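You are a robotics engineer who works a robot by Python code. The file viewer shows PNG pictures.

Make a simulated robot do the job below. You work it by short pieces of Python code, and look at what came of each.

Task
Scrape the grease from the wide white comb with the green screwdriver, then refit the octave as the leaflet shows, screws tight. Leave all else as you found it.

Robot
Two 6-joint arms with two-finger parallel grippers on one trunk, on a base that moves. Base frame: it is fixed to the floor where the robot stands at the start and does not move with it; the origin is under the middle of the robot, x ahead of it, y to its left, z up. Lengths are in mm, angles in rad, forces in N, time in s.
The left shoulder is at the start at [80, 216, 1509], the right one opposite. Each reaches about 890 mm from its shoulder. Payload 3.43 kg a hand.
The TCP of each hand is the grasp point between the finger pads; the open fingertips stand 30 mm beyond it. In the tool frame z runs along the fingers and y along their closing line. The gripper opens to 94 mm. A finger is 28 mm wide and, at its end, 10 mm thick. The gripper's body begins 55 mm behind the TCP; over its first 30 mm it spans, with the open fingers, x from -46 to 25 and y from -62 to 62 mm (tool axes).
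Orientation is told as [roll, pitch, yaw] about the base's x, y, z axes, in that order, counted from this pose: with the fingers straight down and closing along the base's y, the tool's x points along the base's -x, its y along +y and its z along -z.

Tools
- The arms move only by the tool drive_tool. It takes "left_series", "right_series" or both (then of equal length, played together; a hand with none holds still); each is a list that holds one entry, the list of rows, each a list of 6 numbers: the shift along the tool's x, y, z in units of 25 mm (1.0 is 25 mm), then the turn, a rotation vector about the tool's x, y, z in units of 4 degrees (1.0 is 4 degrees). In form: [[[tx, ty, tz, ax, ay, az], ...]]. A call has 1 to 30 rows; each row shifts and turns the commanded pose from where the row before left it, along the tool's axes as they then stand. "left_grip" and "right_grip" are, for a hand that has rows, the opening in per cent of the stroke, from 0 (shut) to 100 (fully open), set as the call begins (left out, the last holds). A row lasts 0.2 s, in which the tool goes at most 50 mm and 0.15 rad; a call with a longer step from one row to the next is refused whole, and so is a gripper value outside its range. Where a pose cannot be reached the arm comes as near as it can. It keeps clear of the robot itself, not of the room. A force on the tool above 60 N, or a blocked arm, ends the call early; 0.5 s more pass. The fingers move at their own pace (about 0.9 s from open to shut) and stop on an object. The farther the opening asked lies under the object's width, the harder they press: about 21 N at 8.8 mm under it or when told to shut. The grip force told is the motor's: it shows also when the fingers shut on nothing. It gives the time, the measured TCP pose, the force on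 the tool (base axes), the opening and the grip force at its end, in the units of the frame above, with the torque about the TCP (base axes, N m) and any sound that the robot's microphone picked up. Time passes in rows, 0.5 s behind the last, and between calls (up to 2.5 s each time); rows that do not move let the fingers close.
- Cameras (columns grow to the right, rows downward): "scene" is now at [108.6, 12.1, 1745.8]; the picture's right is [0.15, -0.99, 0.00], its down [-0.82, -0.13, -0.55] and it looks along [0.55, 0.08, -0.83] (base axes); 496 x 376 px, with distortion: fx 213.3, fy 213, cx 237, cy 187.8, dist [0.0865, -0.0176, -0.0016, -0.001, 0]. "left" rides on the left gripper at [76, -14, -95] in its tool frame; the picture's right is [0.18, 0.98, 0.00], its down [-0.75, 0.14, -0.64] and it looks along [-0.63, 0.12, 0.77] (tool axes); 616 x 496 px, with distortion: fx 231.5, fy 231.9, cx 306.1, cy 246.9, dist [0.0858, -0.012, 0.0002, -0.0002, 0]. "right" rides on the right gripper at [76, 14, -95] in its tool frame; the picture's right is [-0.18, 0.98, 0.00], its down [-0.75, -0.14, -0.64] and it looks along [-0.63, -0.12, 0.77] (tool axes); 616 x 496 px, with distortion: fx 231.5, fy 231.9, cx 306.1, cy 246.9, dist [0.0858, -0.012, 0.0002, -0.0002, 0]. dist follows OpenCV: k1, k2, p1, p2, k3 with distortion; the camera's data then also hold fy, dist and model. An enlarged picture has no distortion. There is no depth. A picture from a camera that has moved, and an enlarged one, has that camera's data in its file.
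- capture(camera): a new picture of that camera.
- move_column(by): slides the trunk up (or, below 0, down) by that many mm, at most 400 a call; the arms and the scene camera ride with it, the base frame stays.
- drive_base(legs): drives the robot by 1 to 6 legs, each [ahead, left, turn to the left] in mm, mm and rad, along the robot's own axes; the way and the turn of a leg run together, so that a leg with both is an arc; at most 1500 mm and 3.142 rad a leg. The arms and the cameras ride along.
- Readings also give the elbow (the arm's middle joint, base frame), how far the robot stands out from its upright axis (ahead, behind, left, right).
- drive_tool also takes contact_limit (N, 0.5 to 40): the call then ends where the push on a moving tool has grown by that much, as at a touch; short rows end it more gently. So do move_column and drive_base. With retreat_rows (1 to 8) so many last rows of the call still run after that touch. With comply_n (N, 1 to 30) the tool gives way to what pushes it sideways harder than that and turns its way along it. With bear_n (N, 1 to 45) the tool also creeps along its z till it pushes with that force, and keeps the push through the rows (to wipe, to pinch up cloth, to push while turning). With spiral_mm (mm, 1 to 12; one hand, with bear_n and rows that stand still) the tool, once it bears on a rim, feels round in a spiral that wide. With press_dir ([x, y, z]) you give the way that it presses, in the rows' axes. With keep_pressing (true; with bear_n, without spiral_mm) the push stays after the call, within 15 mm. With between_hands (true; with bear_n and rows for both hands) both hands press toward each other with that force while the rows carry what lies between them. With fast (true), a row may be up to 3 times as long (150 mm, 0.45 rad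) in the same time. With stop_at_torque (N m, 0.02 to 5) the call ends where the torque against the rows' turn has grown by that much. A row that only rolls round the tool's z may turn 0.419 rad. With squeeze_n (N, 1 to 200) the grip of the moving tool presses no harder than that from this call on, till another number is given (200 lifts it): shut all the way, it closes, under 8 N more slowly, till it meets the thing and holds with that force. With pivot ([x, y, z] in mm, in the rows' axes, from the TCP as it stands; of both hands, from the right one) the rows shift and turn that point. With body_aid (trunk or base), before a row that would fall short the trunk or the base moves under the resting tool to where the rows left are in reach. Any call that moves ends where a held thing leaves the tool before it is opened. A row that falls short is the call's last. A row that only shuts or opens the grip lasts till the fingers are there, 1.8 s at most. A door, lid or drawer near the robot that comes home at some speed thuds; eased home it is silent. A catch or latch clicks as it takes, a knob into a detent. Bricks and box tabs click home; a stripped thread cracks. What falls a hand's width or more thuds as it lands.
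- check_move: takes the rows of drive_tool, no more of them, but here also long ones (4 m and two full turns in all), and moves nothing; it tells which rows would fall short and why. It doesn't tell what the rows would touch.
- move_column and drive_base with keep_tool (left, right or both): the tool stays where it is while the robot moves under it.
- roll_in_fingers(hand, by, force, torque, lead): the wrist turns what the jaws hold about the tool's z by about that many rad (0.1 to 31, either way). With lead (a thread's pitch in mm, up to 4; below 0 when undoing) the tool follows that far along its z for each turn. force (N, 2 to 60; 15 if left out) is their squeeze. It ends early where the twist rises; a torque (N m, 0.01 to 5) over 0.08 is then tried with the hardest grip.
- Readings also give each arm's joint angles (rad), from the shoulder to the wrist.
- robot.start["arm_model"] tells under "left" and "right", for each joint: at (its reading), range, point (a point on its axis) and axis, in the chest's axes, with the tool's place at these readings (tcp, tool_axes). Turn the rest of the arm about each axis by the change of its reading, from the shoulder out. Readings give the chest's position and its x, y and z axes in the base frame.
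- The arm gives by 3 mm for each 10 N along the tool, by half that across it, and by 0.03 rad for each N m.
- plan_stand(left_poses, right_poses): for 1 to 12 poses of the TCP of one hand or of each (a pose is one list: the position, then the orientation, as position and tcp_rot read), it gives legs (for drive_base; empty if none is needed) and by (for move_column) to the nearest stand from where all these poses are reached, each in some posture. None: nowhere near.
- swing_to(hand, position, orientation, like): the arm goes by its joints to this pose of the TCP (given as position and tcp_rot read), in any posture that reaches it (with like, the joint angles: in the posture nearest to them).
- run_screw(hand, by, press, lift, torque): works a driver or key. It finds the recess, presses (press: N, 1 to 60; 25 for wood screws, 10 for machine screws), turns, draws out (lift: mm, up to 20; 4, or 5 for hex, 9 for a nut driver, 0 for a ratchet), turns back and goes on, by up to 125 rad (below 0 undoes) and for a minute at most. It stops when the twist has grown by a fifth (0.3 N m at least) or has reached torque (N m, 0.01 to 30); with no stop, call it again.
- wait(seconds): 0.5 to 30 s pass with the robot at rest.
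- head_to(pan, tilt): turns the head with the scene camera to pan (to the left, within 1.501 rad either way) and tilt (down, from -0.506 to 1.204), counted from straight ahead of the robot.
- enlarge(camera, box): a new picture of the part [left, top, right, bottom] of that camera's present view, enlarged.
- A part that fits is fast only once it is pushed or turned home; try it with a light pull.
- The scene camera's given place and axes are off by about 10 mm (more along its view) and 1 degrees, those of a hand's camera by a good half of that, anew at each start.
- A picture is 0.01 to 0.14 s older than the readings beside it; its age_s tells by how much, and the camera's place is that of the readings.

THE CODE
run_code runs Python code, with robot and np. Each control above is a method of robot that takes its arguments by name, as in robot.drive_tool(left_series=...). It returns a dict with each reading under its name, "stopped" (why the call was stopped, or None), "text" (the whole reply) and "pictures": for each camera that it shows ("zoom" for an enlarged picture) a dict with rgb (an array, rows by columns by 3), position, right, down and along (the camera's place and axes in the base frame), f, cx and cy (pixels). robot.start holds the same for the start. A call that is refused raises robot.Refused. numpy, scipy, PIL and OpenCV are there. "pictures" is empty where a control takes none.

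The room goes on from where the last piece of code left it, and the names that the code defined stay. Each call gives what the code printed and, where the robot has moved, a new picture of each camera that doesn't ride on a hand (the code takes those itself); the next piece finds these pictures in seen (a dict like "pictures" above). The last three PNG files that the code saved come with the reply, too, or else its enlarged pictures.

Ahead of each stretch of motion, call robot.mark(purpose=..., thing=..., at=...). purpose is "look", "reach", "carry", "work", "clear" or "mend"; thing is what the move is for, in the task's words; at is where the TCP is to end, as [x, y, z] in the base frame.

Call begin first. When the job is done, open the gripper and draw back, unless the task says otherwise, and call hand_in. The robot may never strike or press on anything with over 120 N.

Request:
begin()

```text
The code runs in /workdir/runs/start0.
clock: 0.0
left_position: [497.3, 316.2, 1050.2]
left_tcp_rot: [0.001, 0.0, 0.0]
left_wrist_force: [-0.4, 0.3, -0.7]
left_moment: [-0.01, 0.03, 0.03]
left_finger_gap: 93.8
left_grasp_force: 0.2
left_joint angles: [0.237, 0.239, 0.0, 1.737, 0.0, -1.976, -0.237]
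left_elbow: [196.4, 246.0, 1164.2]
right_position: [633.5, -103.5, 1129.0]
right_tcp_rot: [0.0, 0.0, 0.0]
right_wrist_force: [-1.0, 0.4, -0.1]
right_moment: [0.0, 0.02, 0.01]
right_finger_gap: 94.0
right_grasp_force: 0.0
right_joint angles: [-0.201, 0.679, 0.0, 1.278, 0.0, -1.957, 0.201]
right_elbow: [330.3, -167.5, 1254.3]
trunk travel left (down, up): [-840.0, 0.0]
robot x, y, heading: [-1.7, 0.3, -0.002]
stands out: [680.0, 332.0, 378.0, 304.0]
chest position: [-0.0, -0.0, 1508.0]
chest axes: [[1.0, 0.0, -0.0003], [0.0, 1.0, 0.0], [0.0003, 0.0, 1.0]]
head pan, tilt: [0.154, 0.984]
at 0 s; pictures: scene
```

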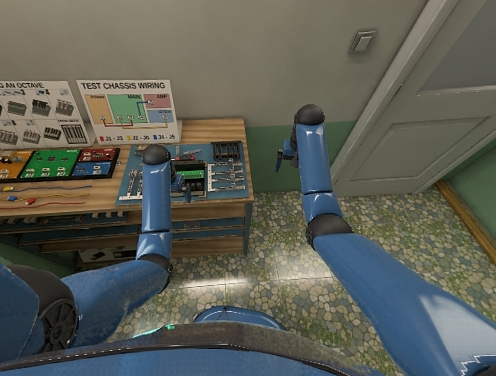

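```python
from PIL import Image
print(robot.start.keys())
print(robot.start['arm_model'])
def sv(p,name):
    Image.fromarray(p['rgb']).save(name)
r=robot.enlarge(camera='scene',box=[110,130,260,215])
print(r.keys()); print(r['text'])
sv(r['pictures']['zoom'],'a.png')
r=robot.enlarge(camera='scene',box=[0,70,100,155])
sv(r['pictures']['zoom'],'b.png')
r=robot.capture(camera='left')
sv(r['pictures']['left'],'c.png')
print({k:v for k,v in r['pictures']['left'].items() if k!='rgb'})
```

```text
dict_keys(['stopped', 'text', 'clock', 'left_position', 'left_tcp_rot', 'left_wrist_force', 'left_moment', 'left_finger_gap', 'left_grasp_force', 'left_joint angles', 'left_elbow', 'right_position', 'right_tcp_rot', 'right_wrist_force', 'right_moment', 'right_finger_gap', 'right_grasp_force', 'right_joint angles', 'right_elbow', 'trunk travel left (down, up)', 'robot x, y, heading', 'stands out', 'chest position', 'chest axes', 'head pan, tilt', 'pictures', 'arm_model'])
{'left': {'at': [0.23702, 0.23894, 0.0, 1.7373, 0.0, -1.97624, -0.23702], 'range': [[-1.8675, 1.8675], [-1.15192, 2.16421], [0.0, 0.0], [0.03491, 2.56563], [-2.86234, 2.86234], [-2.00713, 2.00713], [-3.00197, 3.00197]], 'point': [[79.6, 215.6, 102.1], [79.6, 215.6, 0.2], [104.6, 221.6, -105.4], [198.0, 244.2, -343.1], [303.0, 269.5, -337.0], [495.8, 316.1, -251.8], [495.8, 316.1, -321.8]], 'axis': [[-0.0003, 0.0, 1.0], [0.2348, -0.972, 0.0], [0.0, 0.0, 0.0], [0.2348, -0.972, 0.0], [-0.8932, -0.2157, -0.3946], [0.2348, -0.972, 0.0], [-0.0002, -0.0001, 1.0]], 'slides': [False, False, False, False, False, False, False], 'tcp': [495.9, 316.1, -456.8], 'tool_axes': [[-1.0, 0.0, -0.0002], [0.0, 1.0, 0.0001], [0.0002, 0.0001, -1.0]]}, 'right': {'at': [-0.20019, 0.67876, 0.0, 1.27828, -0.00017, -1.95686, 0.19984], 'range':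 [[-1.8675, 1.8675], [-1.15192, 2.16421], [0.0, 0.0], [0.03491, 2.56563], [-2.86234, 2.86234], [-2.00713, 2.00713], [-3.00197, 3.00197]], 'point': [[79.6, -215.7, 102.1], [79.6, -215.7, 0.2], [146.5, -202.1, -84.4], [330.9, -164.7, -258.6], [436.8, -143.2, -254.6], [632.8, -103.4, -173.2], [632.8, -103.4, -243.2]], 'axis': [[0.0003, 0.0, -1.0], [0.1989, -0.98, 0.0], [0.0, 0.0, 0.0], [0.1989, -0.98, 0.0], [0.9078, 0.1842, 0.3768], [0.1988, -0.98, 0.0002], [0.0003, -0.0002, -1.0]], 'slides': [False, False, False, False, False, False, False], 'tcp': [632.9, -103.5, -378.2], 'tool_axes': [[-1.0, -0.0003, -0.0003], [-0.0003, 1.0, -0.0002], [0.0003, -0.0002, -1.0]]}}
dict_keys(['stopped', 'text', '3.39 times; it has an f, cx and cy of its own', 'pictures'])
3.39 times; it has an f, cx and cy of its own
{'position': array([ 420. ,  301.7, 1147.7]), 'right': array([-0.1842,  0.9829, -0.0011]), 'down': array([0.7533, 0.1419, 0.6421]), 'along': array([ 0.6314,  0.1175, -0.7665]), 'f': 231.5, 'cx': 306.1, 'cy': 246.9, 'fy': 231.9, 'dist': array([ 0.0858, -0.012 ,  0.0002, -0.0002,  0.    ]), 'model': 'radial', 'age_s': 0.048}
at 0 s; pictures: a.png, b.png, c.png
```

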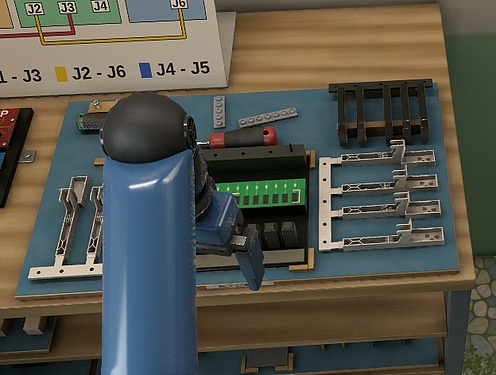

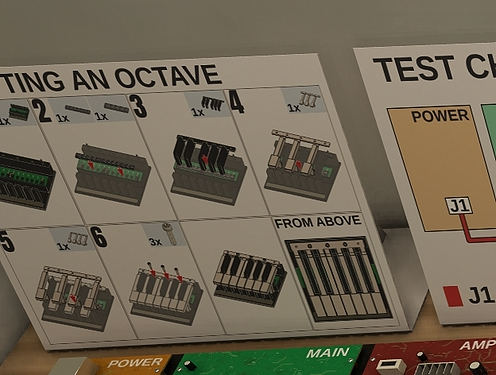

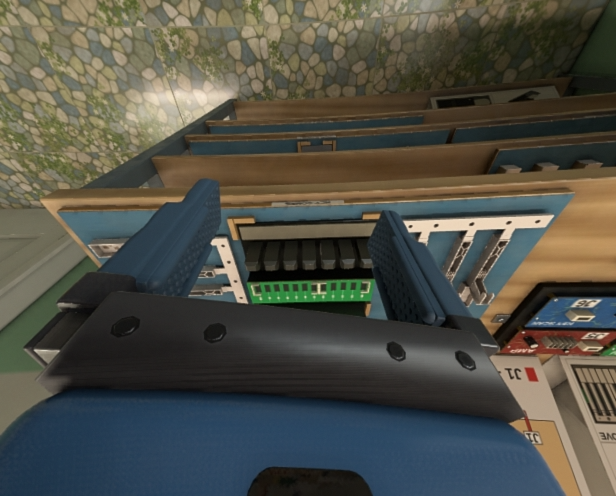

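```python
robot.mark(purpose='look',thing='leaflet',at=[497,316,1050])
r=robot.head_to(pan=0.75,tilt=0.75)
print(r['text'])
r=robot.capture(camera='scene')
p=r['pictures']['scene']
print({k:v for k,v in p.items() if k!='rgb'})
```

```text
clock: 1.4
left_position: [497.4, 316.3, 1050.2]
left_tcp_rot: [0.001, 0.0, 0.0]
left_wrist_force: [-0.1, 1.5, -0.3]
left_moment: [0.0, 0.0, 0.02]
left_finger_gap: 93.8
left_grasp_force: 0.1
left_joint angles: [0.237, 0.239, 0.0, 1.737, 0.0, -1.976, -0.237]
left_elbow: [196.4, 246.0, 1164.2]
right_position: [633.5, -103.4, 1129.0]
right_tcp_rot: [0.0, 0.0, 0.0]
right_wrist_force: [0.5, -0.3, 0.5]
right_moment: [-0.01, -0.01, -0.01]
right_finger_gap: 94.0
right_grasp_force: 0.0
right_joint angles: [-0.201, 0.679, 0.0, 1.278, 0.0, -1.957, 0.201]
right_elbow: [330.3, -167.5, 1254.3]
trunk travel left (down, up): [-840.0, 0.0]
robot x, y, heading: [-1.7, 0.3, -0.002]
stands out: [680.0, 332.0, 378.0, 304.0]
chest position: [-0.0, -0.0, 1508.0]
chest axes: [[1.0, 0.0, -0.0003], [0.0, 1.0, -0.0001], [0.0003, 0.0001, 1.0]]
head pan, tilt: [0.749, 0.75]
{'position': array([  99.2,   64.1, 1766. ]), 'right': array([ 6.813e-01, -7.320e-01, -1.000e-04]), 'down': array([-0.4998, -0.4651, -0.7306]), 'along': array([ 0.5348,  0.4979, -0.6828]), 'f': 213.3, 'cx': 237.0, 'cy': 187.8, 'fy': 213.0, 'dist': array([ 0.0865, -0.0176, -0.0016, -0.001 ,  0.    ]), 'model': 'radial', 'age_s': 0.02}
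at 1 s; pictures: scene
```

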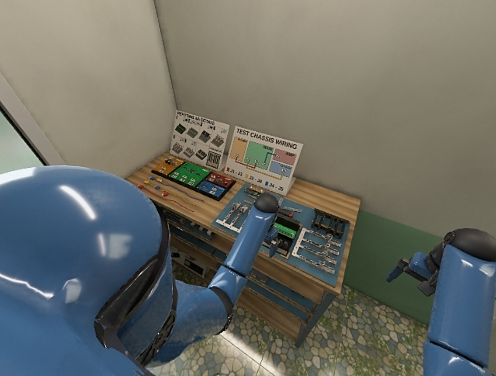

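```python
def zoom(cam,box,name,scale=2):
    r=robot.enlarge(camera=cam,box=box)
    p=r['pictures']['zoom']
    im=Image.fromarray(p['rgb']); 
    if scale!=1: im=im.resize((im.width*scale,im.height*scale),Image.LANCZOS)
    im.save(name)
    return p
z1=zoom('scene',[160,105,235,172],'a.png')
z2=zoom('scene',[205,175,295,250],'b.png')
z3=zoom('scene',[265,195,360,290],'c.png')
print({k:v for k,v in z1.items() if k!='rgb'},z1['rgb'].shape)
```

```text
{'position': array([  99.2,   64.1, 1766. ]), 'right': array([ 6.813e-01, -7.320e-01, -1.000e-04]), 'down': array([-0.4998, -0.4651, -0.7306]), 'along': array([ 0.5348,  0.4979, -0.6828]), 'f': 1209.6, 'cx': 469.0, 'cy': 463.6, 'age_s': 0.02} (375, 496, 3)
at 1 s; pictures: a.png, b.png, c.png
```

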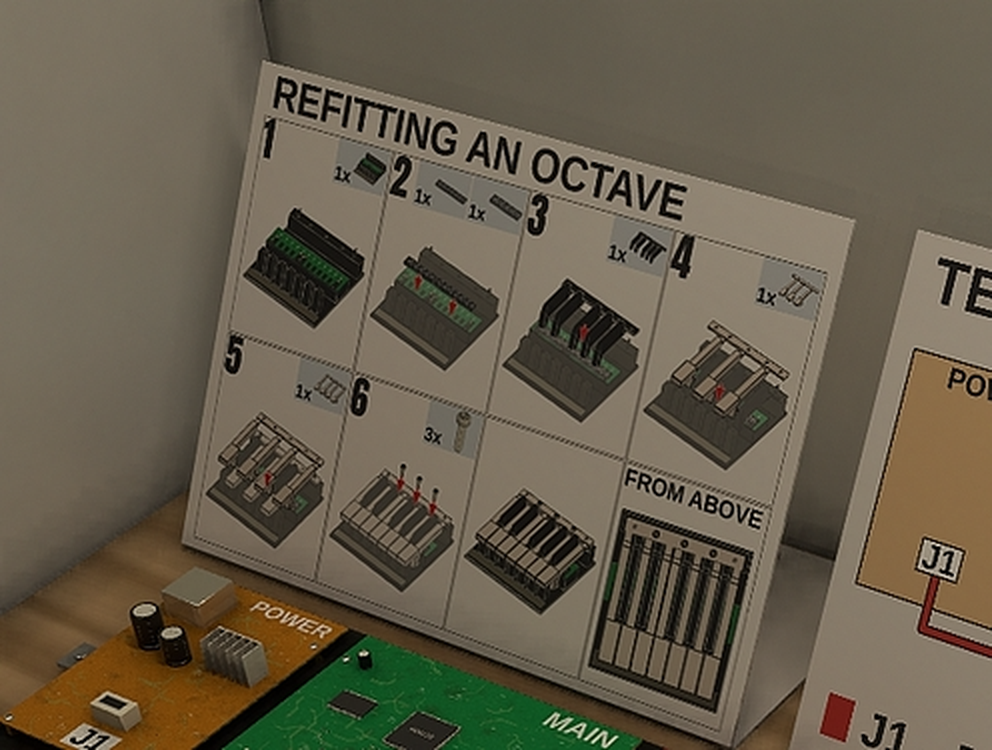

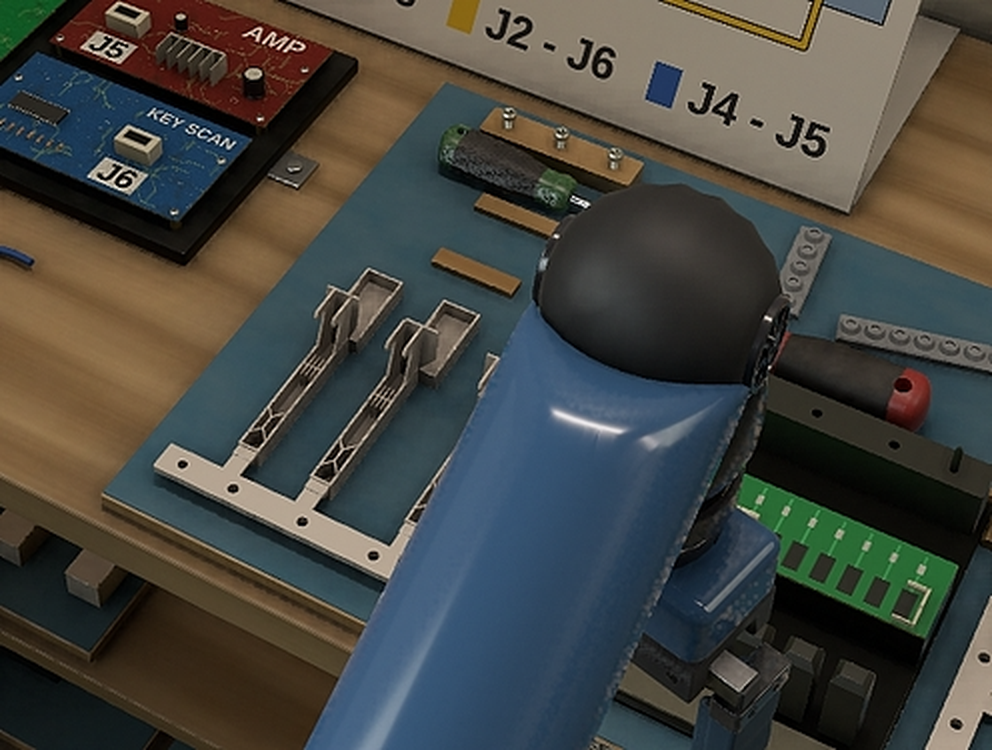

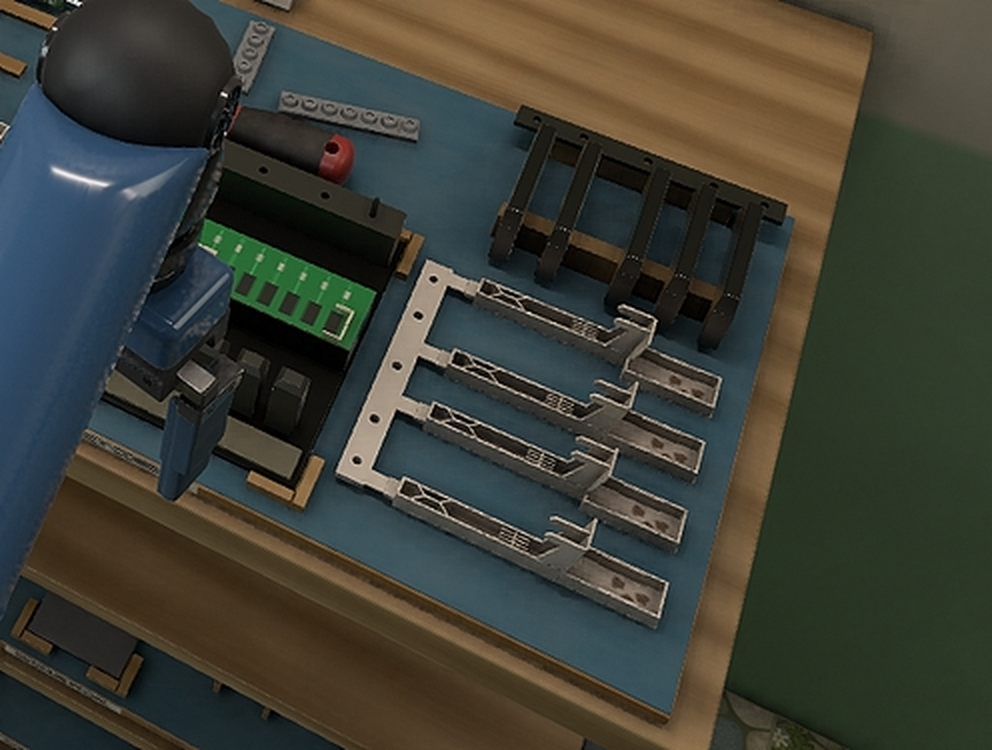

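```python
z1=zoom('scene',[172,112,212,145],'a.png')
z2=zoom('scene',[195,118,230,150],'b.png')
z3=zoom('scene',[165,135,225,172],'c.png')
```

```text
at 1 s; pictures: a.png, b.png, c.png
```

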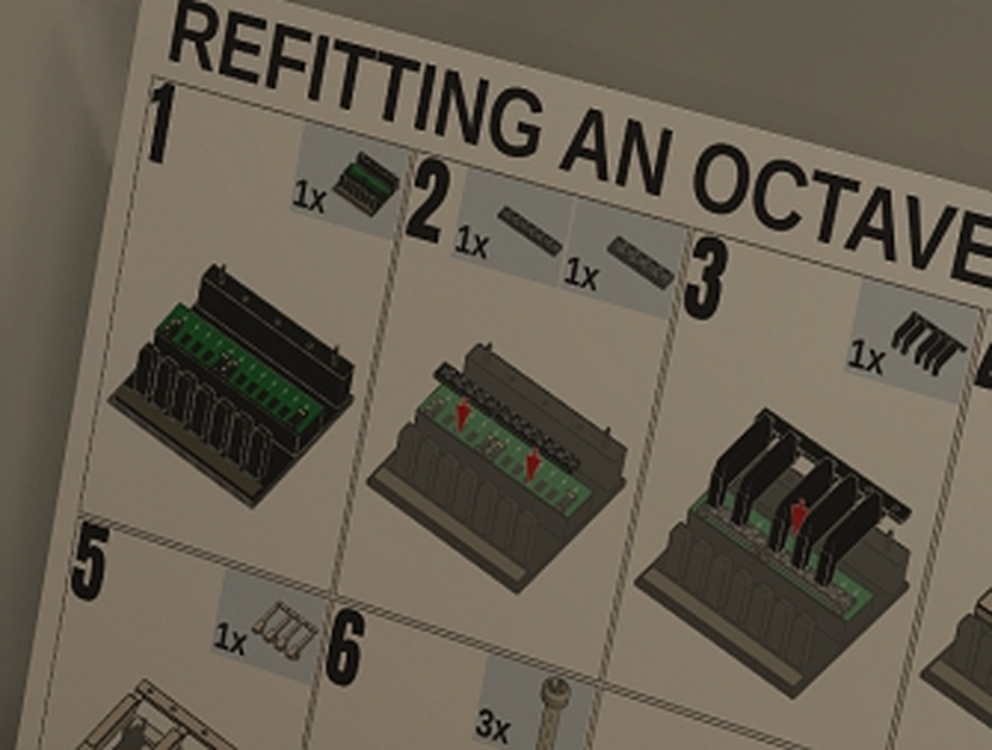

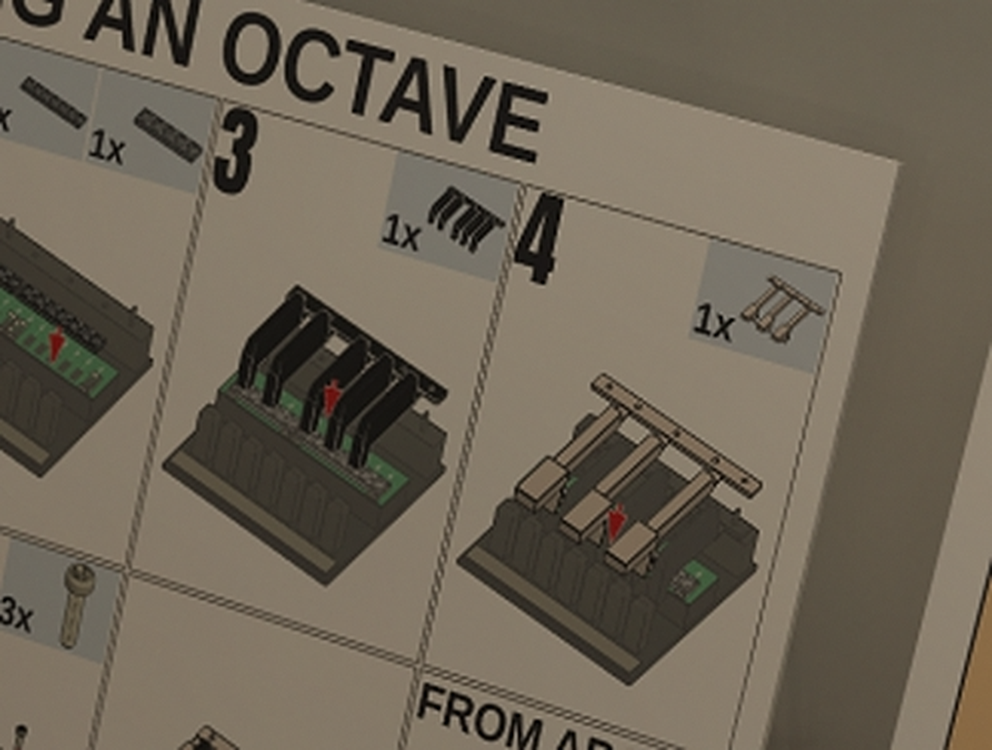

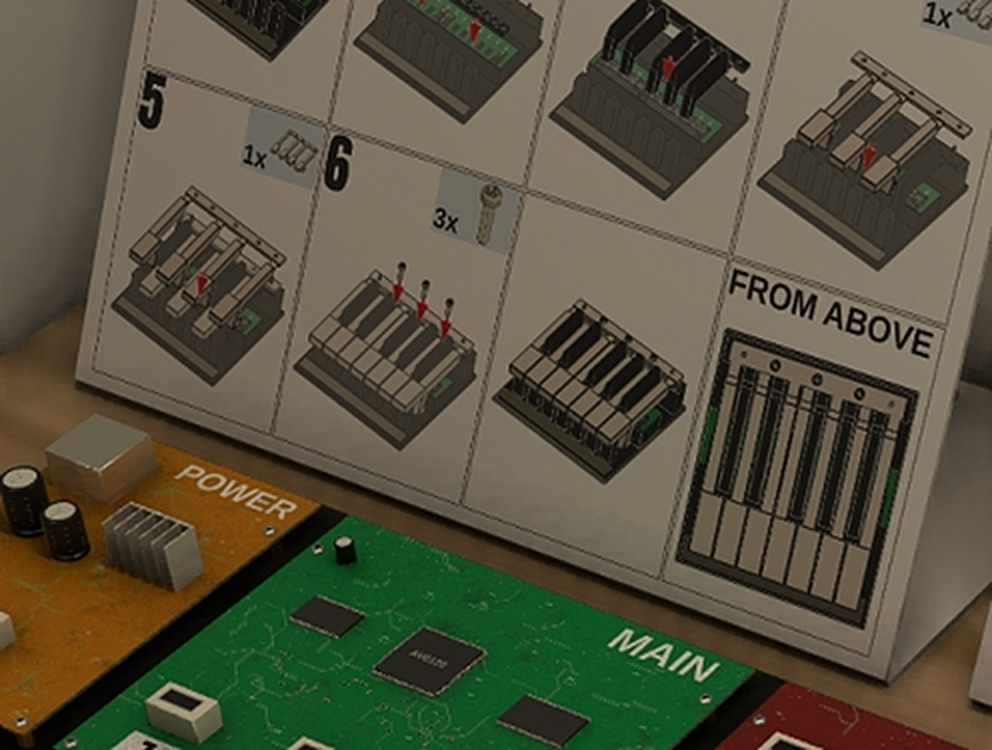

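```python
r=robot.capture(camera='right'); PR0=r['pictures']['right']; sv(PR0,'a.png')
r=robot.capture(camera='left'); PL0=r['pictures']['left']
zl=zoom('left',[220,170,400,315],'b.png')
r=robot.capture(camera='scene'); PS1=r['pictures']['scene']; PS0=robot.start['pictures']['scene']
zs=zoom('scene',[190,225,330,340],'c.png')
```

```text
at 1 s; pictures: a.png, b.png, c.png
```

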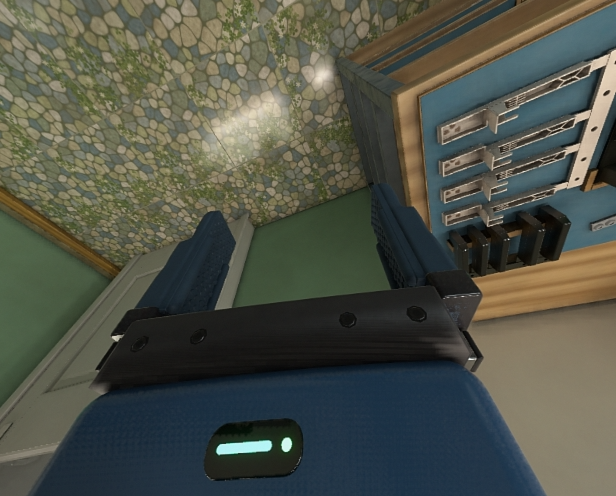

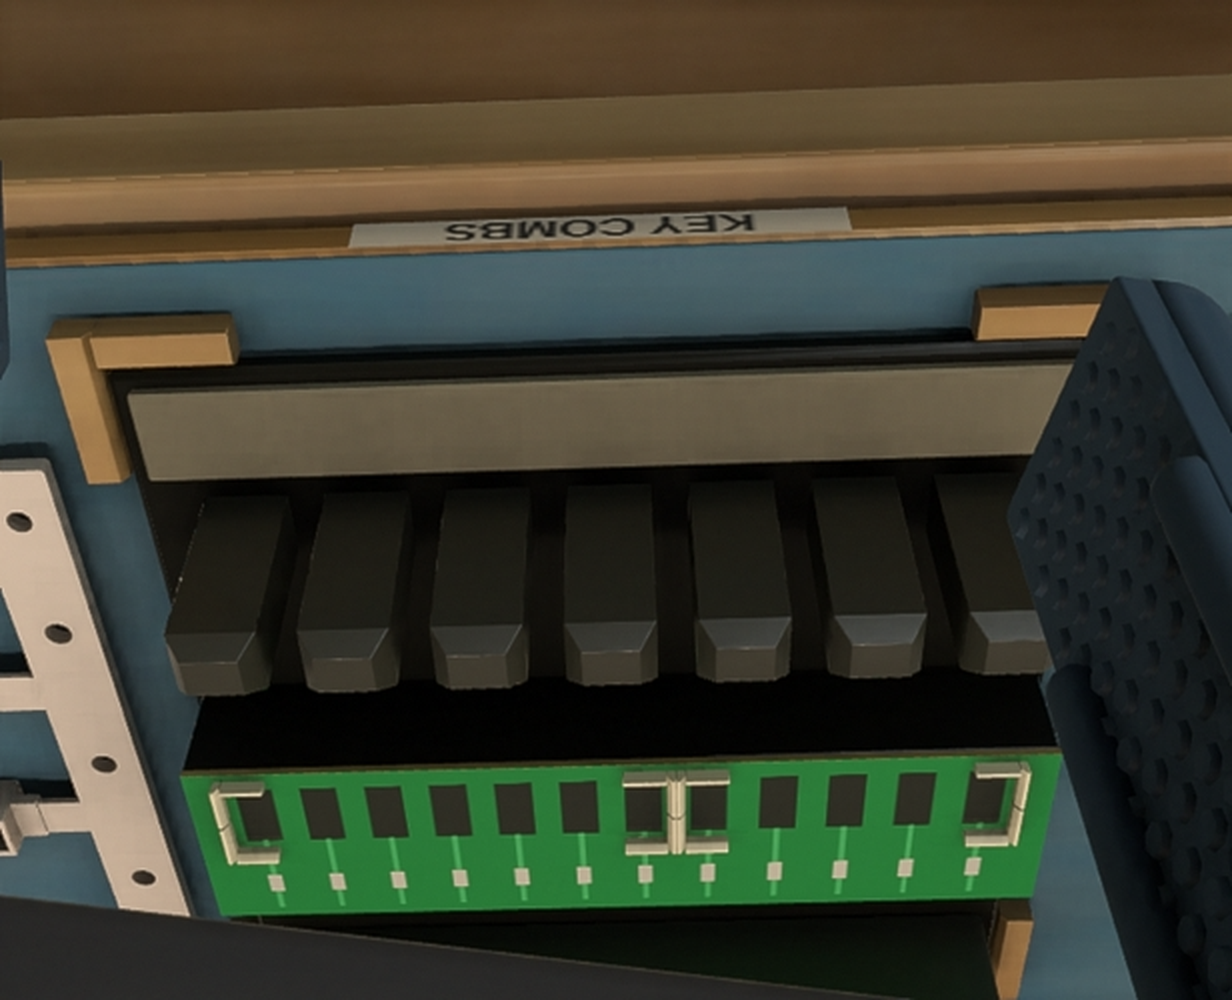

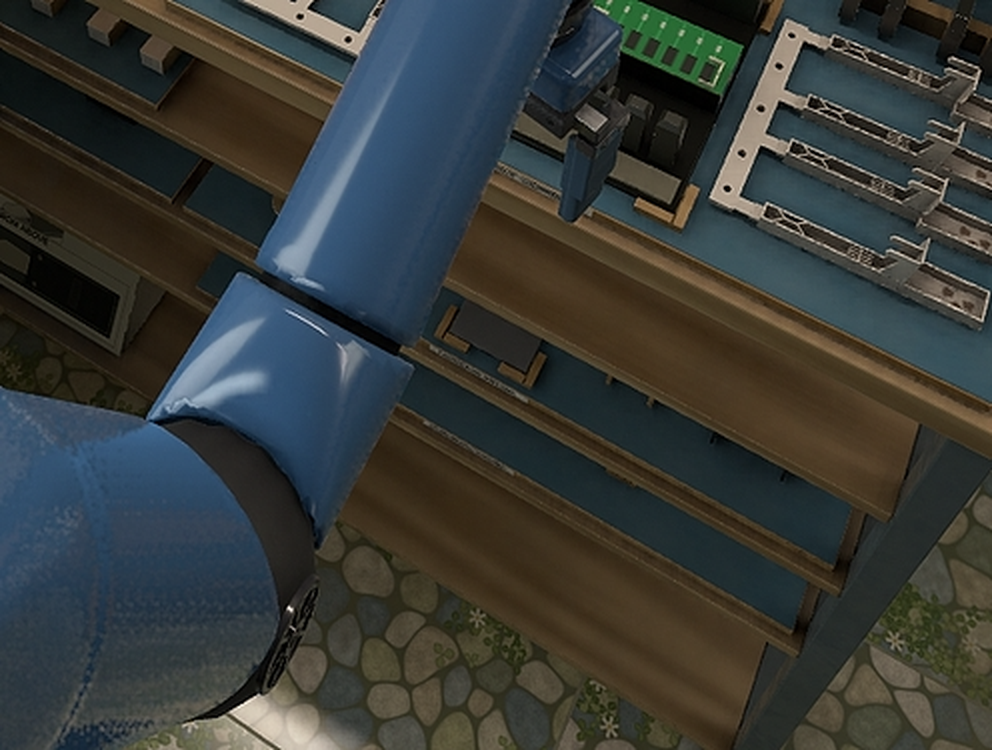

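```python
import cv2
from scipy.spatial.transform import Rotation as Rot
from PIL import ImageDraw
def K_of(p):
    return np.array([[p['f'],0,p['cx']],[0,p.get('fy',p['f']),p['cy']],[0,0,1.]])
def ray(p,u,v,s=1):
    # u,v in picture px (of a picture shown at scale s)
    if s!=1: u=(u+0.5)/s-0.5; v=(v+0.5)/s-0.5
    d=p.get('dist',None)
    if d is None: x=(u-p['cx'])/p['f']; y=(v-p['cy'])/p.get('fy',p['f'])
    else:
        x,y=cv2.undistortPointsIter(np.array([[[u,v]]],float),K_of(p),np.array(d,float),None,None,(3,100,1e-9))[0,0]
    w=x*np.array(p['right'])+y*np.array(p['down'])+np.array(p['along'])
    return np.array(p['position'],float),w/np.linalg.norm(w)
def onz(p,u,v,z,s=1):
    o,w=ray(p,u,v,s); return o+w*(z-o[2])/w[2]
def tri(rays):
    A=np.zeros((3,3));b=np.zeros(3)
    for o,w in rays:
        M=np.eye(3)-np.outer(w,w);A+=M;b+=M@o
    X=np.linalg.solve(A,b)
    return X,[float(np.linalg.norm(np.cross(X-o,w))) for o,w in rays]
def proj(p,X,s=1):
    X=np.atleast_2d(np.array(X,float))-p['position']
    c=np.stack([X@p['right'],X@p['down'],X@p['along']],1)
    d=p.get('dist',None)
    uv=cv2.projectPoints(c,np.zeros(3),np.zeros(3),K_of(p),np.zeros(5) if d is None else np.array(d,float))[0][:,0]
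    return (uv+0.5)*s-0.5
np.set_printoptions(precision=2,suppress=True)
zr=zoom('right',[420,40,616,290],'a.png')
zs3=zoom('scene',[290,215,350,280],'b.png')
zl2=zoom('left',[380,195,560,340],'c.png')
```

```text
at 1 s; pictures: a.png, b.png, c.png
```

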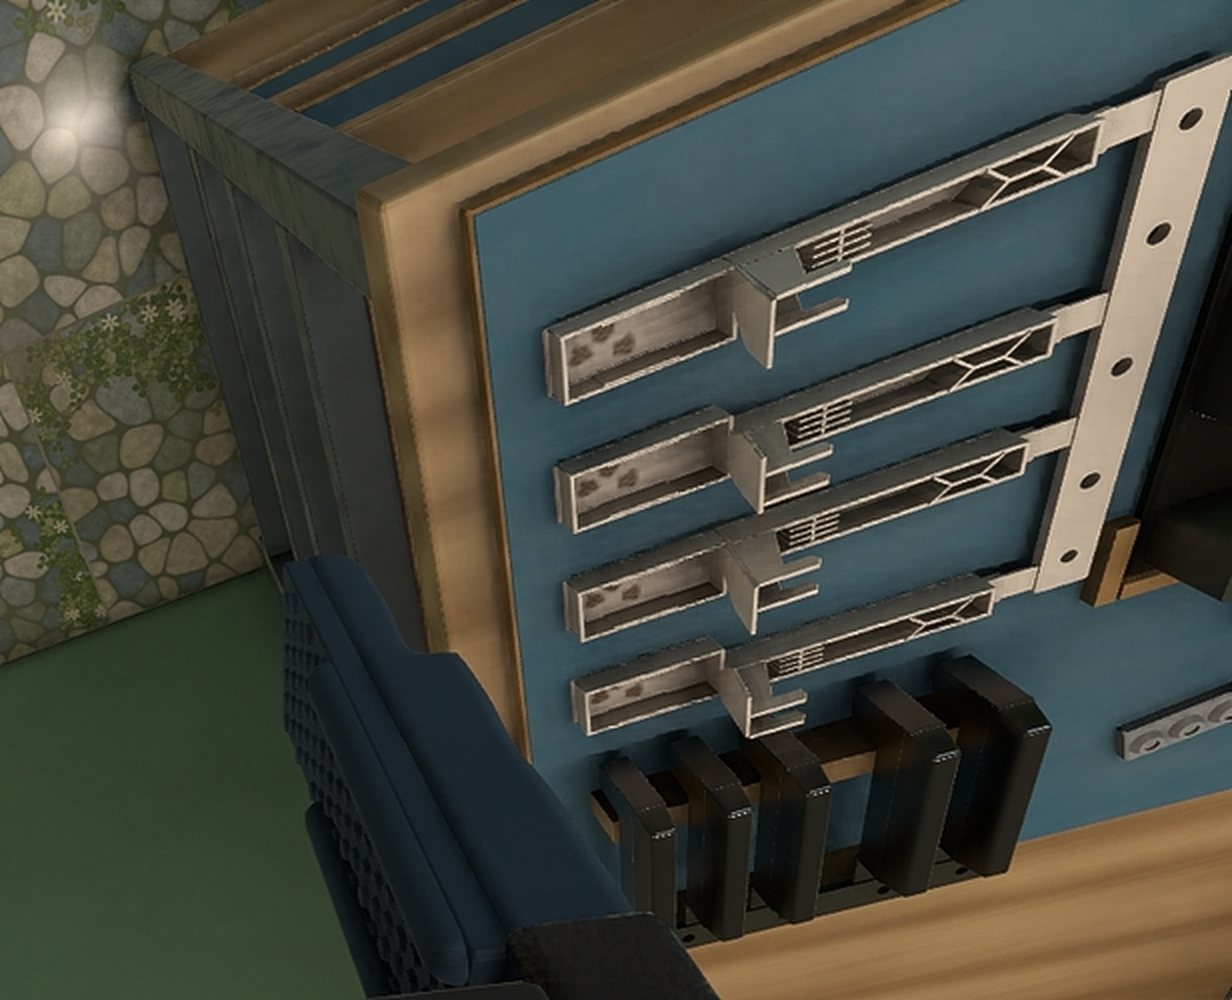

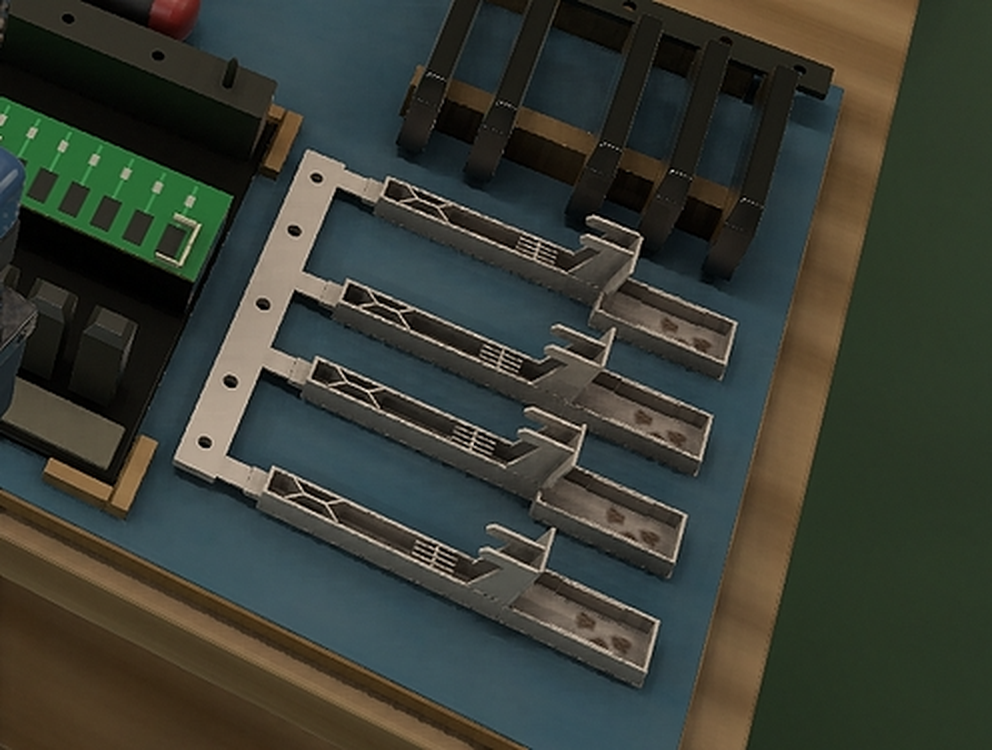

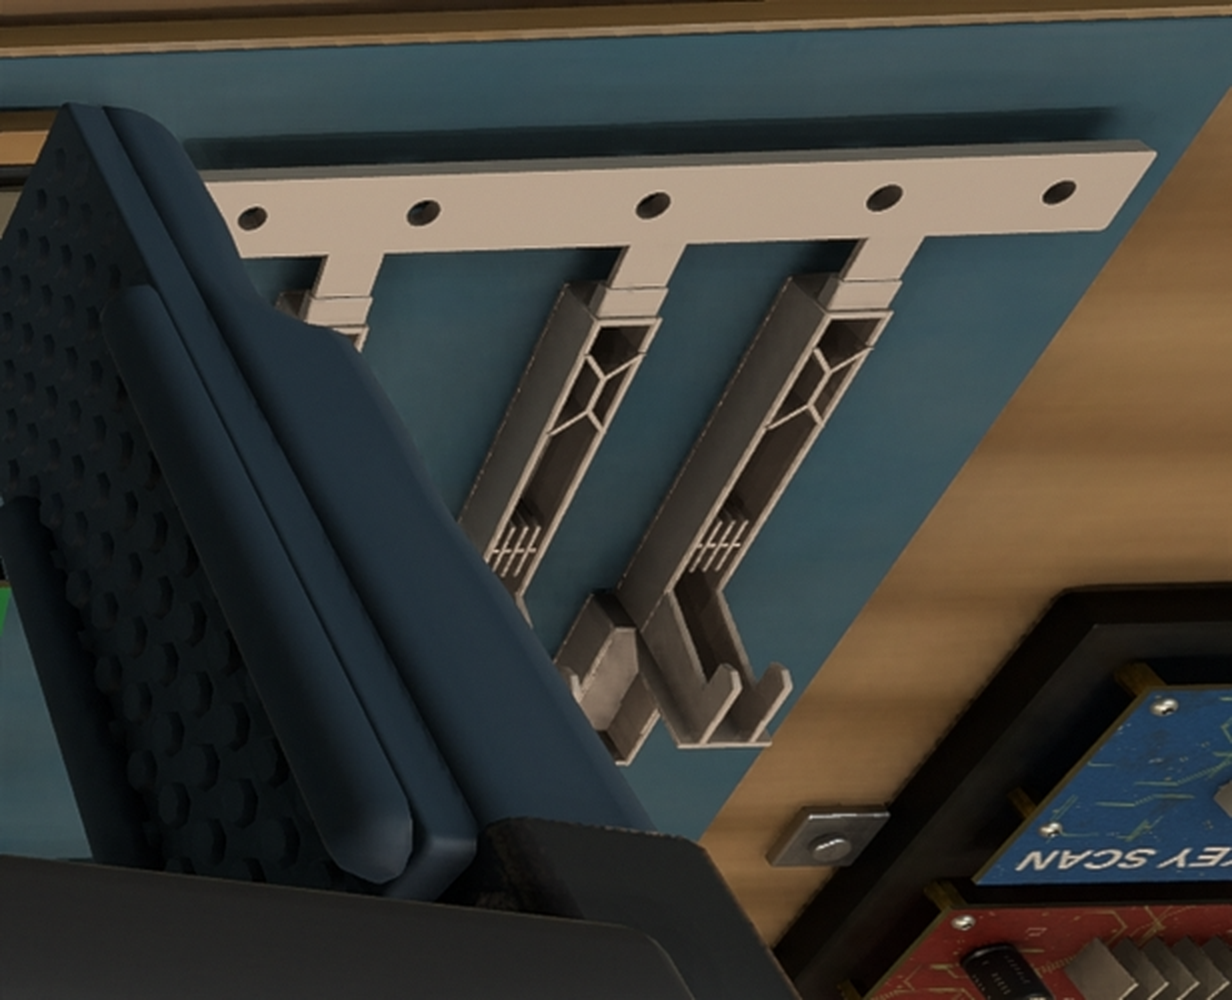

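```python
hr=[(1191,118), (1159,233), (1122,366), (1090,481), (1069,556)]
hs=[(205,442), (230,381), (262,303), (294,231), (316,178)]
hl=[(19,522), (58,633), (103,764), (143,878)]
for i in range(5):
    rs=[ray(zr,*hr[i],2),ray(zs3,*hs[i],2)]
    print(i,'R+S',tri(rs))
    if i<4:
        print('   R+L',tri([rs[0],ray(zl,*hl[i],2)]))
        print('   all',tri(rs+[ray(zl,*hl[i],2)]))
```

```text
0 R+S (array([640.79, 220.87, 896.96]), [0.9647754382371135, 0.964775438237117])
   R+L (array([643.24, 224.61, 895.25]), [3.257289163226014, 3.257289163225859])
   all (array([643.19, 223.43, 895.3 ]), [2.8799841113050113, 1.7824943410730927, 3.86849608329021])
1 R+S (array([670.05, 227.92, 896.67]), [1.3944048864904113, 1.3944048864906302])
   R+L (array([672.58, 231.6 , 895.43]), [3.798758631347459, 3.798758631347544])
   all (array([672.52, 230.45, 895.56]), [3.4606556059572307, 1.7163735914654208, 4.334803295585448])
2 R+S (array([709.27, 237.42, 896.16]), [1.9882717694407699, 1.988271769440947])
   R+L (array([711.66, 240.81, 895.9 ]), [4.575042292062785, 4.575042292062731])
   all (array([711.62, 239.74, 896.1 ]), [4.3207794536741595, 1.5851923301906226, 4.982553449529422])
3 R+S (array([748.11, 245.99, 896.27]), [2.15377395899805, 2.1537739589982268])
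   R+L (array([751.01, 250.19, 896.17]), [5.247770098430232, 5.2477700984301885])
   all (array([750.77, 248.75, 896.45]), [4.8215449632842775, 2.12792256353212, 5.893202287420239])
4 R+S (array([777.55, 253.1 , 895.78]), [2.608738398694596, 2.608738398694634])
at 1 s; pictures: none, as the robot has not moved
```

```python
def ortho(ps,z,x0,x1,y0,y1,res=0.5,grid=50,name=None):
    # top view: up = +x, right = -y
    H=int((x1-x0)/res);W=int((y1-y0)/res)
    xs=x1-(np.arange(H)+0.5)*res; ys=y1-(np.arange(W)+0.5)*res
    X=np.stack(np.broadcast_arrays(xs[:,None],ys[None,:],z*np.ones((1,1))),-1).reshape(-1,3)
    out=np.zeros((H,W,3),np.uint8)
    if isinstance(ps,dict): ps=[ps]
    for p in ps:
        Xc=X-p['position']; c=np.stack([Xc@p['right'],Xc@p['down'],Xc@p['along']],1)
        x=c[:,0]/c[:,2];y=c[:,1]/c[:,2]
        d=p.get('dist',None)
        if d is not None:
            r2=x*x+y*y; k=1+d[0]*r2+d[1]*r2*r2
            x,y=x*k+2*d[2]*x*y+d[3]*(r2+2*x*x), y*k+d[2]*(r2+2*y*y)+2*d[3]*x*y
        u=(x*p['f']+p['cx']).reshape(H,W).astype(np.float32); v=(y*p.get('fy',p['f'])+p['cy']).reshape(H,W).astype(np.float32)
        im=cv2.remap(p['rgb'],u,v,cv2.INTER_CUBIC)
        ok=(u>0)&(v>0)&(u<p['rgb'].shape[1]-1)&(v<p['rgb'].shape[0]-1)&(c[:,2].reshape(H,W)>0)
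        out[ok]=im[ok]
    im=Image.fromarray(out); dr=ImageDraw.Draw(im)
    if grid:
        for x in np.arange(np.ceil(x0/grid)*grid,x1,grid):
            v=(x1-x)/res; dr.line([(0,v),(12,v)],fill=(255,255,0)); dr.text((14,v-5),'%g'%x,fill=(255,255,0))
            for y in np.arange(np.ceil(y0/grid)*grid,y1,grid):
                u=(y1-y)/res; dr.line([(u-3,v),(u+3,v)],fill=(255,255,0)); dr.line([(u,v-3),(u,v+3)],fill=(255,255,0))
        for y in np.arange(np.ceil(y0/grid)*grid,y1,grid):
            u=(y1-y)/res; dr.line([(u,0),(u,12)],fill=(255,255,0)); dr.text((u+2,12),'%g'%y,fill=(255,255,0))
    if name: im.save(name)
    return im
zz=[]
for bx in [[200,165,290,235],[200,205,290,275],[265,185,355,255],[265,230,355,300]]:
    zz.append(robot.enlarge(camera='scene',box=bx)['pictures']['zoom'])
ortho([PS1]+zz,888,500,1050,-50,800,res=0.65,name='a.png')
```

```text
at 1 s; pictures: a.png
```

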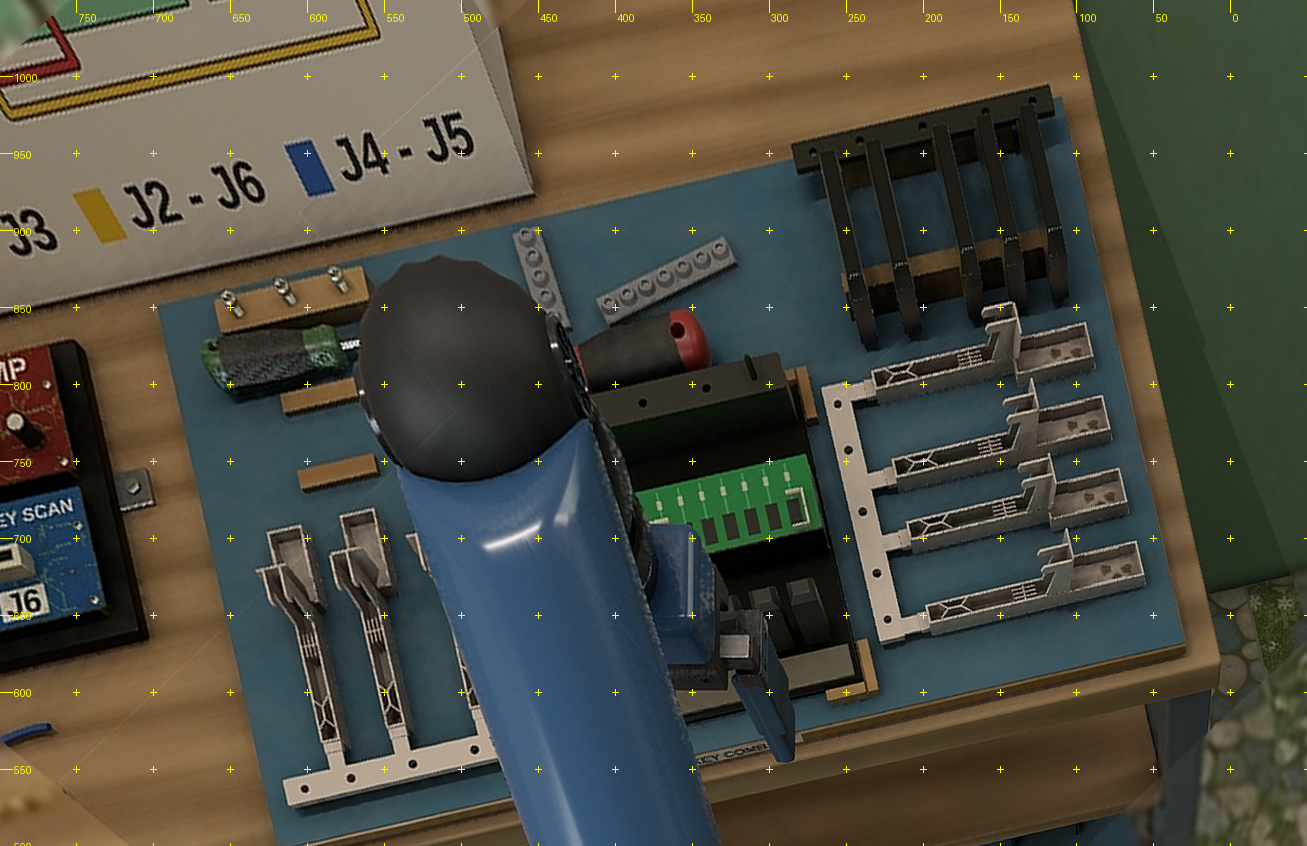

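```python
from scipy.optimize import least_squares
AM=robot.start['arm_model']
R0=np.diag([-1.,1,-1])
def rpy2R(rpy): return Rot.from_euler('xyz',rpy).as_matrix()@R0
def R2rpy(R): return Rot.from_matrix(R@R0.T).as_euler('xyz')
JI=[0,1,3,4,5,6]
def fk(h,q,pts=False):
    m=AM[h]; R=np.eye(3); t=np.zeros(3); P=[]
    for j in range(7):
        p=np.array(m['point'][j]); P.append(R@p+t)
        if j==2: continue
        a=np.array(m['axis'][j]); a=a/np.linalg.norm(a)
        Rj=Rot.from_rotvec(a*(q[j]-m['at'][j])).as_matrix()
        t=t+R@(p-Rj@p); R=R@Rj
    T=R@np.array(m['tcp'])+t; Rt=R@np.array(m['tool_axes']).T
    return (T,Rt,np.array(P)) if pts else (T,Rt)
def ik(h,pos,R,q0,chest=None):
    # pos,R in base frame; chest=(pos,R)
    if chest is not None:
        pos=chest[1].T@(np.array(pos)-chest[0]); R=chest[1].T@R
    rg=np.array(AM[h]['range'])[JI]
    def f(x):
        q=np.zeros(7); q[JI]=x; T,Rt=fk(h,q)
        return np.r_[T-pos,200*Rot.from_matrix(Rt@R.T).as_rotvec()]
    x0=np.clip(np.array(q0)[JI],rg[:,0]+1e-3,rg[:,1]-1e-3)
    s=least_squares(f,x0,bounds=(rg[:,0],rg[:,1]),max_nfev=60)
    q=np.zeros(7); q[JI]=s.x
    return q,np.linalg.norm(s.fun)
def Rz(a): return Rot.from_euler('z',a).as_matrix()
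def Ry(a): return Rot.from_euler('y',a).as_matrix()
def Rx(a): return Rot.from_euler('x',a).as_matrix()
for h in ['left','right']:
    print(fk(h,robot.start[h+'_joint angles']))
# bench-aligned test: chest at (u0,v0,zc)
for u0,zc in [(290,1508),(290,1408),(290,1350),(250,1400)]:
    ch=(np.array([u0,190,zc]),np.eye(3)); print('stand',u0,zc)
    for h,p in [('left',(933,420,900)),('left',(965,400,910)),('left',(884,185,900)),('right',(930,-20,930)),('right',(675,0,905)),('left',(740,400,905)),('left',(830,190,1130)),('right',(830,190,1130)),('right',(680,190,960)),('left',(680,190,960))]:
        q,e=ik(h,p,R0,AM[h]['at'],ch); print('  ',h,p,q,round(e,1))
```

```text
(array([ 495.94,  316.1 , -456.87]), array([[-1., -0.,  0.],
       [ 0.,  1.,  0.],
       [-0.,  0., -1.]]))
(array([ 632.83, -103.01, -378.15]), array([[-1., -0.,  0.],
       [-0.,  1., -0.],
       [-0., -0., -1.]]))
stand 290 1508
   left (933, 420, 900) [ 0.03  0.84  0.    0.22  0.   -1.04 -0.03] 6.9
   left (965, 400, 910) [-0.01  0.87  0.    0.22  0.   -1.02  0.01] 22.7
   left (884, 185, 900) [-0.41  0.84  0.    0.22  0.   -1.05  0.41] 4.5
   right (930, -20, 930) [-0.01  0.72  0.    0.57  0.   -1.29  0.01] 0.0
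   right (675, 0, 905) [-0.08 -0.13  0.    1.71  0.   -1.58  0.08] 0.0
   left (740, 400, 905) [-0.02  0.04  0.    1.52  0.   -1.57  0.02] 0.0
   left (830, 190, 1130) [-0.44  0.5   0.    1.57  0.   -2.01  0.44] 16.0
   right (830, 190, 1130) [-0.44  0.5   0.    1.57  0.   -2.01  0.44] 16.0
   right (680, 190, 960) [-0.61  0.06  0.    1.68  0.   -1.74  0.61] 0.0
   left (680, 190, 960) [-0.61  0.06  0.    1.68  0.   -1.74  0.61] 0.0
stand 290 1408
   left (933, 420, 900) [ 0.03  0.64  0.    0.94  0.   -1.58 -0.03] 0.0
   left (965, 400, 910) [-0.01  0.78  0.    0.71  0.   -1.49  0.01] 0.0
   left (884, 185, 900) [-0.41  0.62  0.    0.97  0.   -1.59  0.41] 0.0
   right (930, -20, 930) [-0.01  0.62  0.    1.07  0.   -1.69  0.01] 0.0
   right (675, 0, 905) [-0.08 -0.12  0.    2.01  0.   -1.89  0.08] 0.0
   left (740, 400, 905) [-0.02  0.05  0.    1.83  0.   -1.88  0.02] 0.0
   left (830, 190, 1130) [-0.44  0.53  0.    1.75  0.   -2.01  0.44] 70.0
   right (830, 190, 1130) [-0.44  0.53  0.    1.75  0.   -2.01  0.44] 70.0
   right (680, 190, 960) [-0.61  0.1   0.    1.94  0.   -2.01  0.61] 7.3
   left (680, 190, 960) [-0.61  0.1   0.    1.94  0.   -2.01  0.61] 7.3
stand 290 1350
   left (933, 420, 900) [ 0.03  0.63  0.    1.13  0.   -1.76 -0.03] 0.0
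   left (965, 400, 910) [-0.01  0.76  0.    0.94  0.   -1.7   0.01] 0.0
   left (884, 185, 900) [-0.41  0.62  0.    1.15  0.   -1.77  0.41] 0.0
   right (930, -20, 930) [-0.01  0.64  0.    1.22  0.   -1.86  0.01] 0.0
   right (675, 0, 905) [-0.08 -0.11  0.    2.17  0.   -2.01  0.08] 12.8
   left (740, 400, 905) [-0.02  0.07  0.    1.97  0.   -2.01  0.02] 9.8
   left (830, 190, 1130) [-0.44  0.56  0.    1.84  0.   -2.01  0.44] 98.5
   right (830, 190, 1130) [-0.44  0.56  0.    1.84  0.   -2.01  0.44] 98.5
   right (680, 190, 960) [-0.61  0.08  0.    2.09  0.   -2.01  0.61] 39.4
   left (680, 190, 960) [-0.61  0.08  0.    2.09  0.   -2.01  0.61] 39.4
stand 250 1400
   left (933, 420, 900) [ 0.02  0.84  0.    0.6   0.   -1.43 -0.02] 0.0
   left (965, 400, 910) [-0.01  1.04  0.    0.22  0.   -1.23  0.01] 9.2
   left (884, 185, 900) [-0.38  0.79  0.    0.68  0.   -1.48  0.38] 0.0
   right (930, -20, 930) [-0.01  0.79  0.    0.79  0.   -1.58  0.01] 0.0
   right (675, 0, 905) [-0.07 -0.01  0.    1.92  0.   -1.92  0.07] 0.0
   left (740, 400, 905) [-0.01  0.17  0.    1.71  0.   -1.88  0.01] 0.0
   left (830, 190, 1130) [-0.41  0.68  0.    1.54  0.   -2.01  0.41] 58.4
   right (830, 190, 1130) [-0.41  0.68  0.    1.54  0.   -2.01  0.41] 58.4
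   right (680, 190, 960) [-0.55  0.19  0.    1.84  0.   -2.01  0.55] 7.0
   left (680, 190, 960) [-0.55  0.19  0.    1.84  0.   -2.01  0.55] 7.0
at 1 s; pictures: none, as the robot has not moved
```

```python
th=0.223
U=np.array([np.cos(th),np.sin(th),0]);V=np.array([-np.sin(th),np.cos(th),0])
tgt=290*U+185*V
d=Rz(-th/2)@tgt/(np.sin(th/2)/(th/2))
print(tgt,d)
robot.mark(purpose='reach',thing='bench with the octave parts',at=list(map(float,tgt+Rz(th)@np.array([497,316,1050]))))
r=robot.drive_base(legs=[[float(d[0]),float(d[1]),th]])
print(r['text'])
r=robot.head_to(pan=0.0,tilt=1.05)
print(r['text'])
```

```text
[241.91 244.55   0.  ] [268.17 216.57   0.  ]
clock: 4.8
left_position: [655.9, 661.7, 1051.9]
left_tcp_rot: [0.001, -0.001, 0.222]
left_wrist_force: [-0.3, -0.2, -1.0]
left_moment: [-0.04, -0.02, 0.01]
left_finger_gap: 93.8
left_grasp_force: 0.0
left_joint angles: [0.237, 0.239, 0.0, 1.737, 0.0, -1.977, -0.237]
left_elbow: [378.1, 525.6, 1163.7]
right_position: [881.0, 282.3, 1130.1]
right_tcp_rot: [-0.002, -0.001, 0.222]
right_wrist_force: [-0.4, -0.6, 0.4]
right_moment: [0.06, -0.02, -0.01]
right_finger_gap: 94.0
right_grasp_force: 0.1
right_joint angles: [-0.201, 0.679, 0.0, 1.278, 0.0, -1.957, 0.201]
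right_elbow: [599.4, 156.9, 1248.7]
trunk travel left (down, up): [-840.0, 0.0]
robot x, y, heading: [241.3, 248.0, 0.225]
stands out: [679.0, 396.0, 377.0, 359.0]
chest position: [240.9, 243.3, 1507.9]
chest axes: [[0.9756, 0.2195, 0.0006], [-0.2195, 0.9756, 0.0009], [-0.0004, -0.001, 1.0]]
head pan, tilt: [0.75, 0.75]
clock: 6.3
left_position: [655.7, 662.8, 1051.6]
left_tcp_rot: [0.001, -0.001, 0.222]
left_wrist_force: [-1.1, 0.9, -0.6]
left_moment: [-0.02, 0.03, -0.01]
left_finger_gap: 93.8
left_grasp_force: 0.1
left_joint angles: [0.237, 0.239, 0.0, 1.737, 0.0, -1.977, -0.237]
left_elbow: [378.1, 525.6, 1163.7]
right_position: [881.4, 284.7, 1129.3]
right_tcp_rot: [-0.002, -0.001, 0.222]
right_wrist_force: [0.7, -0.9, 1.0]
right_moment: [0.01, -0.04, 0.0]
right_finger_gap: 94.0
right_grasp_force: 0.0
right_joint angles: [-0.201, 0.679, 0.0, 1.278, 0.0, -1.957, 0.201]
right_elbow: [602.2, 162.5, 1245.4]
trunk travel left (down, up): [-840.0, 0.0]
robot x, y, heading: [241.3, 248.1, 0.225]
stands out: [680.0, 396.0, 378.0, 359.0]
chest position: [241.1, 245.2, 1509.4]
chest axes: [[0.9756, 0.2196, -0.0002], [-0.2196, 0.9756, 0.0], [0.0002, 0.0001, 1.0]]
head pan, tilt: [0.0, 1.051]
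at 6 s; pictures: scene
```

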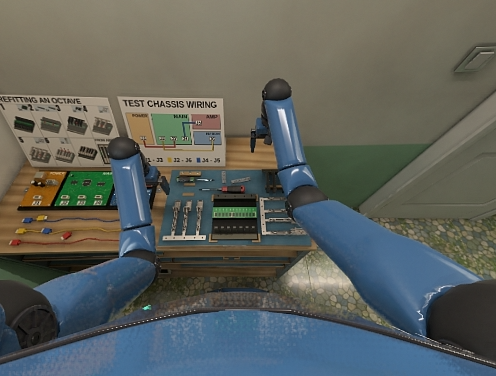

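```python
PS2=robot.capture(camera='scene')['pictures']['scene']
print({k:v for k,v in PS2.items() if k!='rgb'})
s2a=zoom('scene',[160,162,240,208],'a.png')
s2b=zoom('scene',[200,180,282,245],'b.png')
s2c=zoom('scene',[152,185,232,248],'c.png')
```

```text
{'position': array([ 342.5,  268.3, 1740.7]), 'right': array([ 0.22, -0.98,  0.  ]), 'down': array([-0.85, -0.19, -0.5 ]), 'along': array([ 0.48,  0.11, -0.87]), 'f': 213.3, 'cx': 237.0, 'cy': 187.8, 'fy': 213.0, 'dist': array([ 0.09, -0.02, -0.  , -0.  ,  0.  ]), 'model': 'radial', 'age_s': 0.041}
at 6 s; pictures: a.png, b.png, c.png
```

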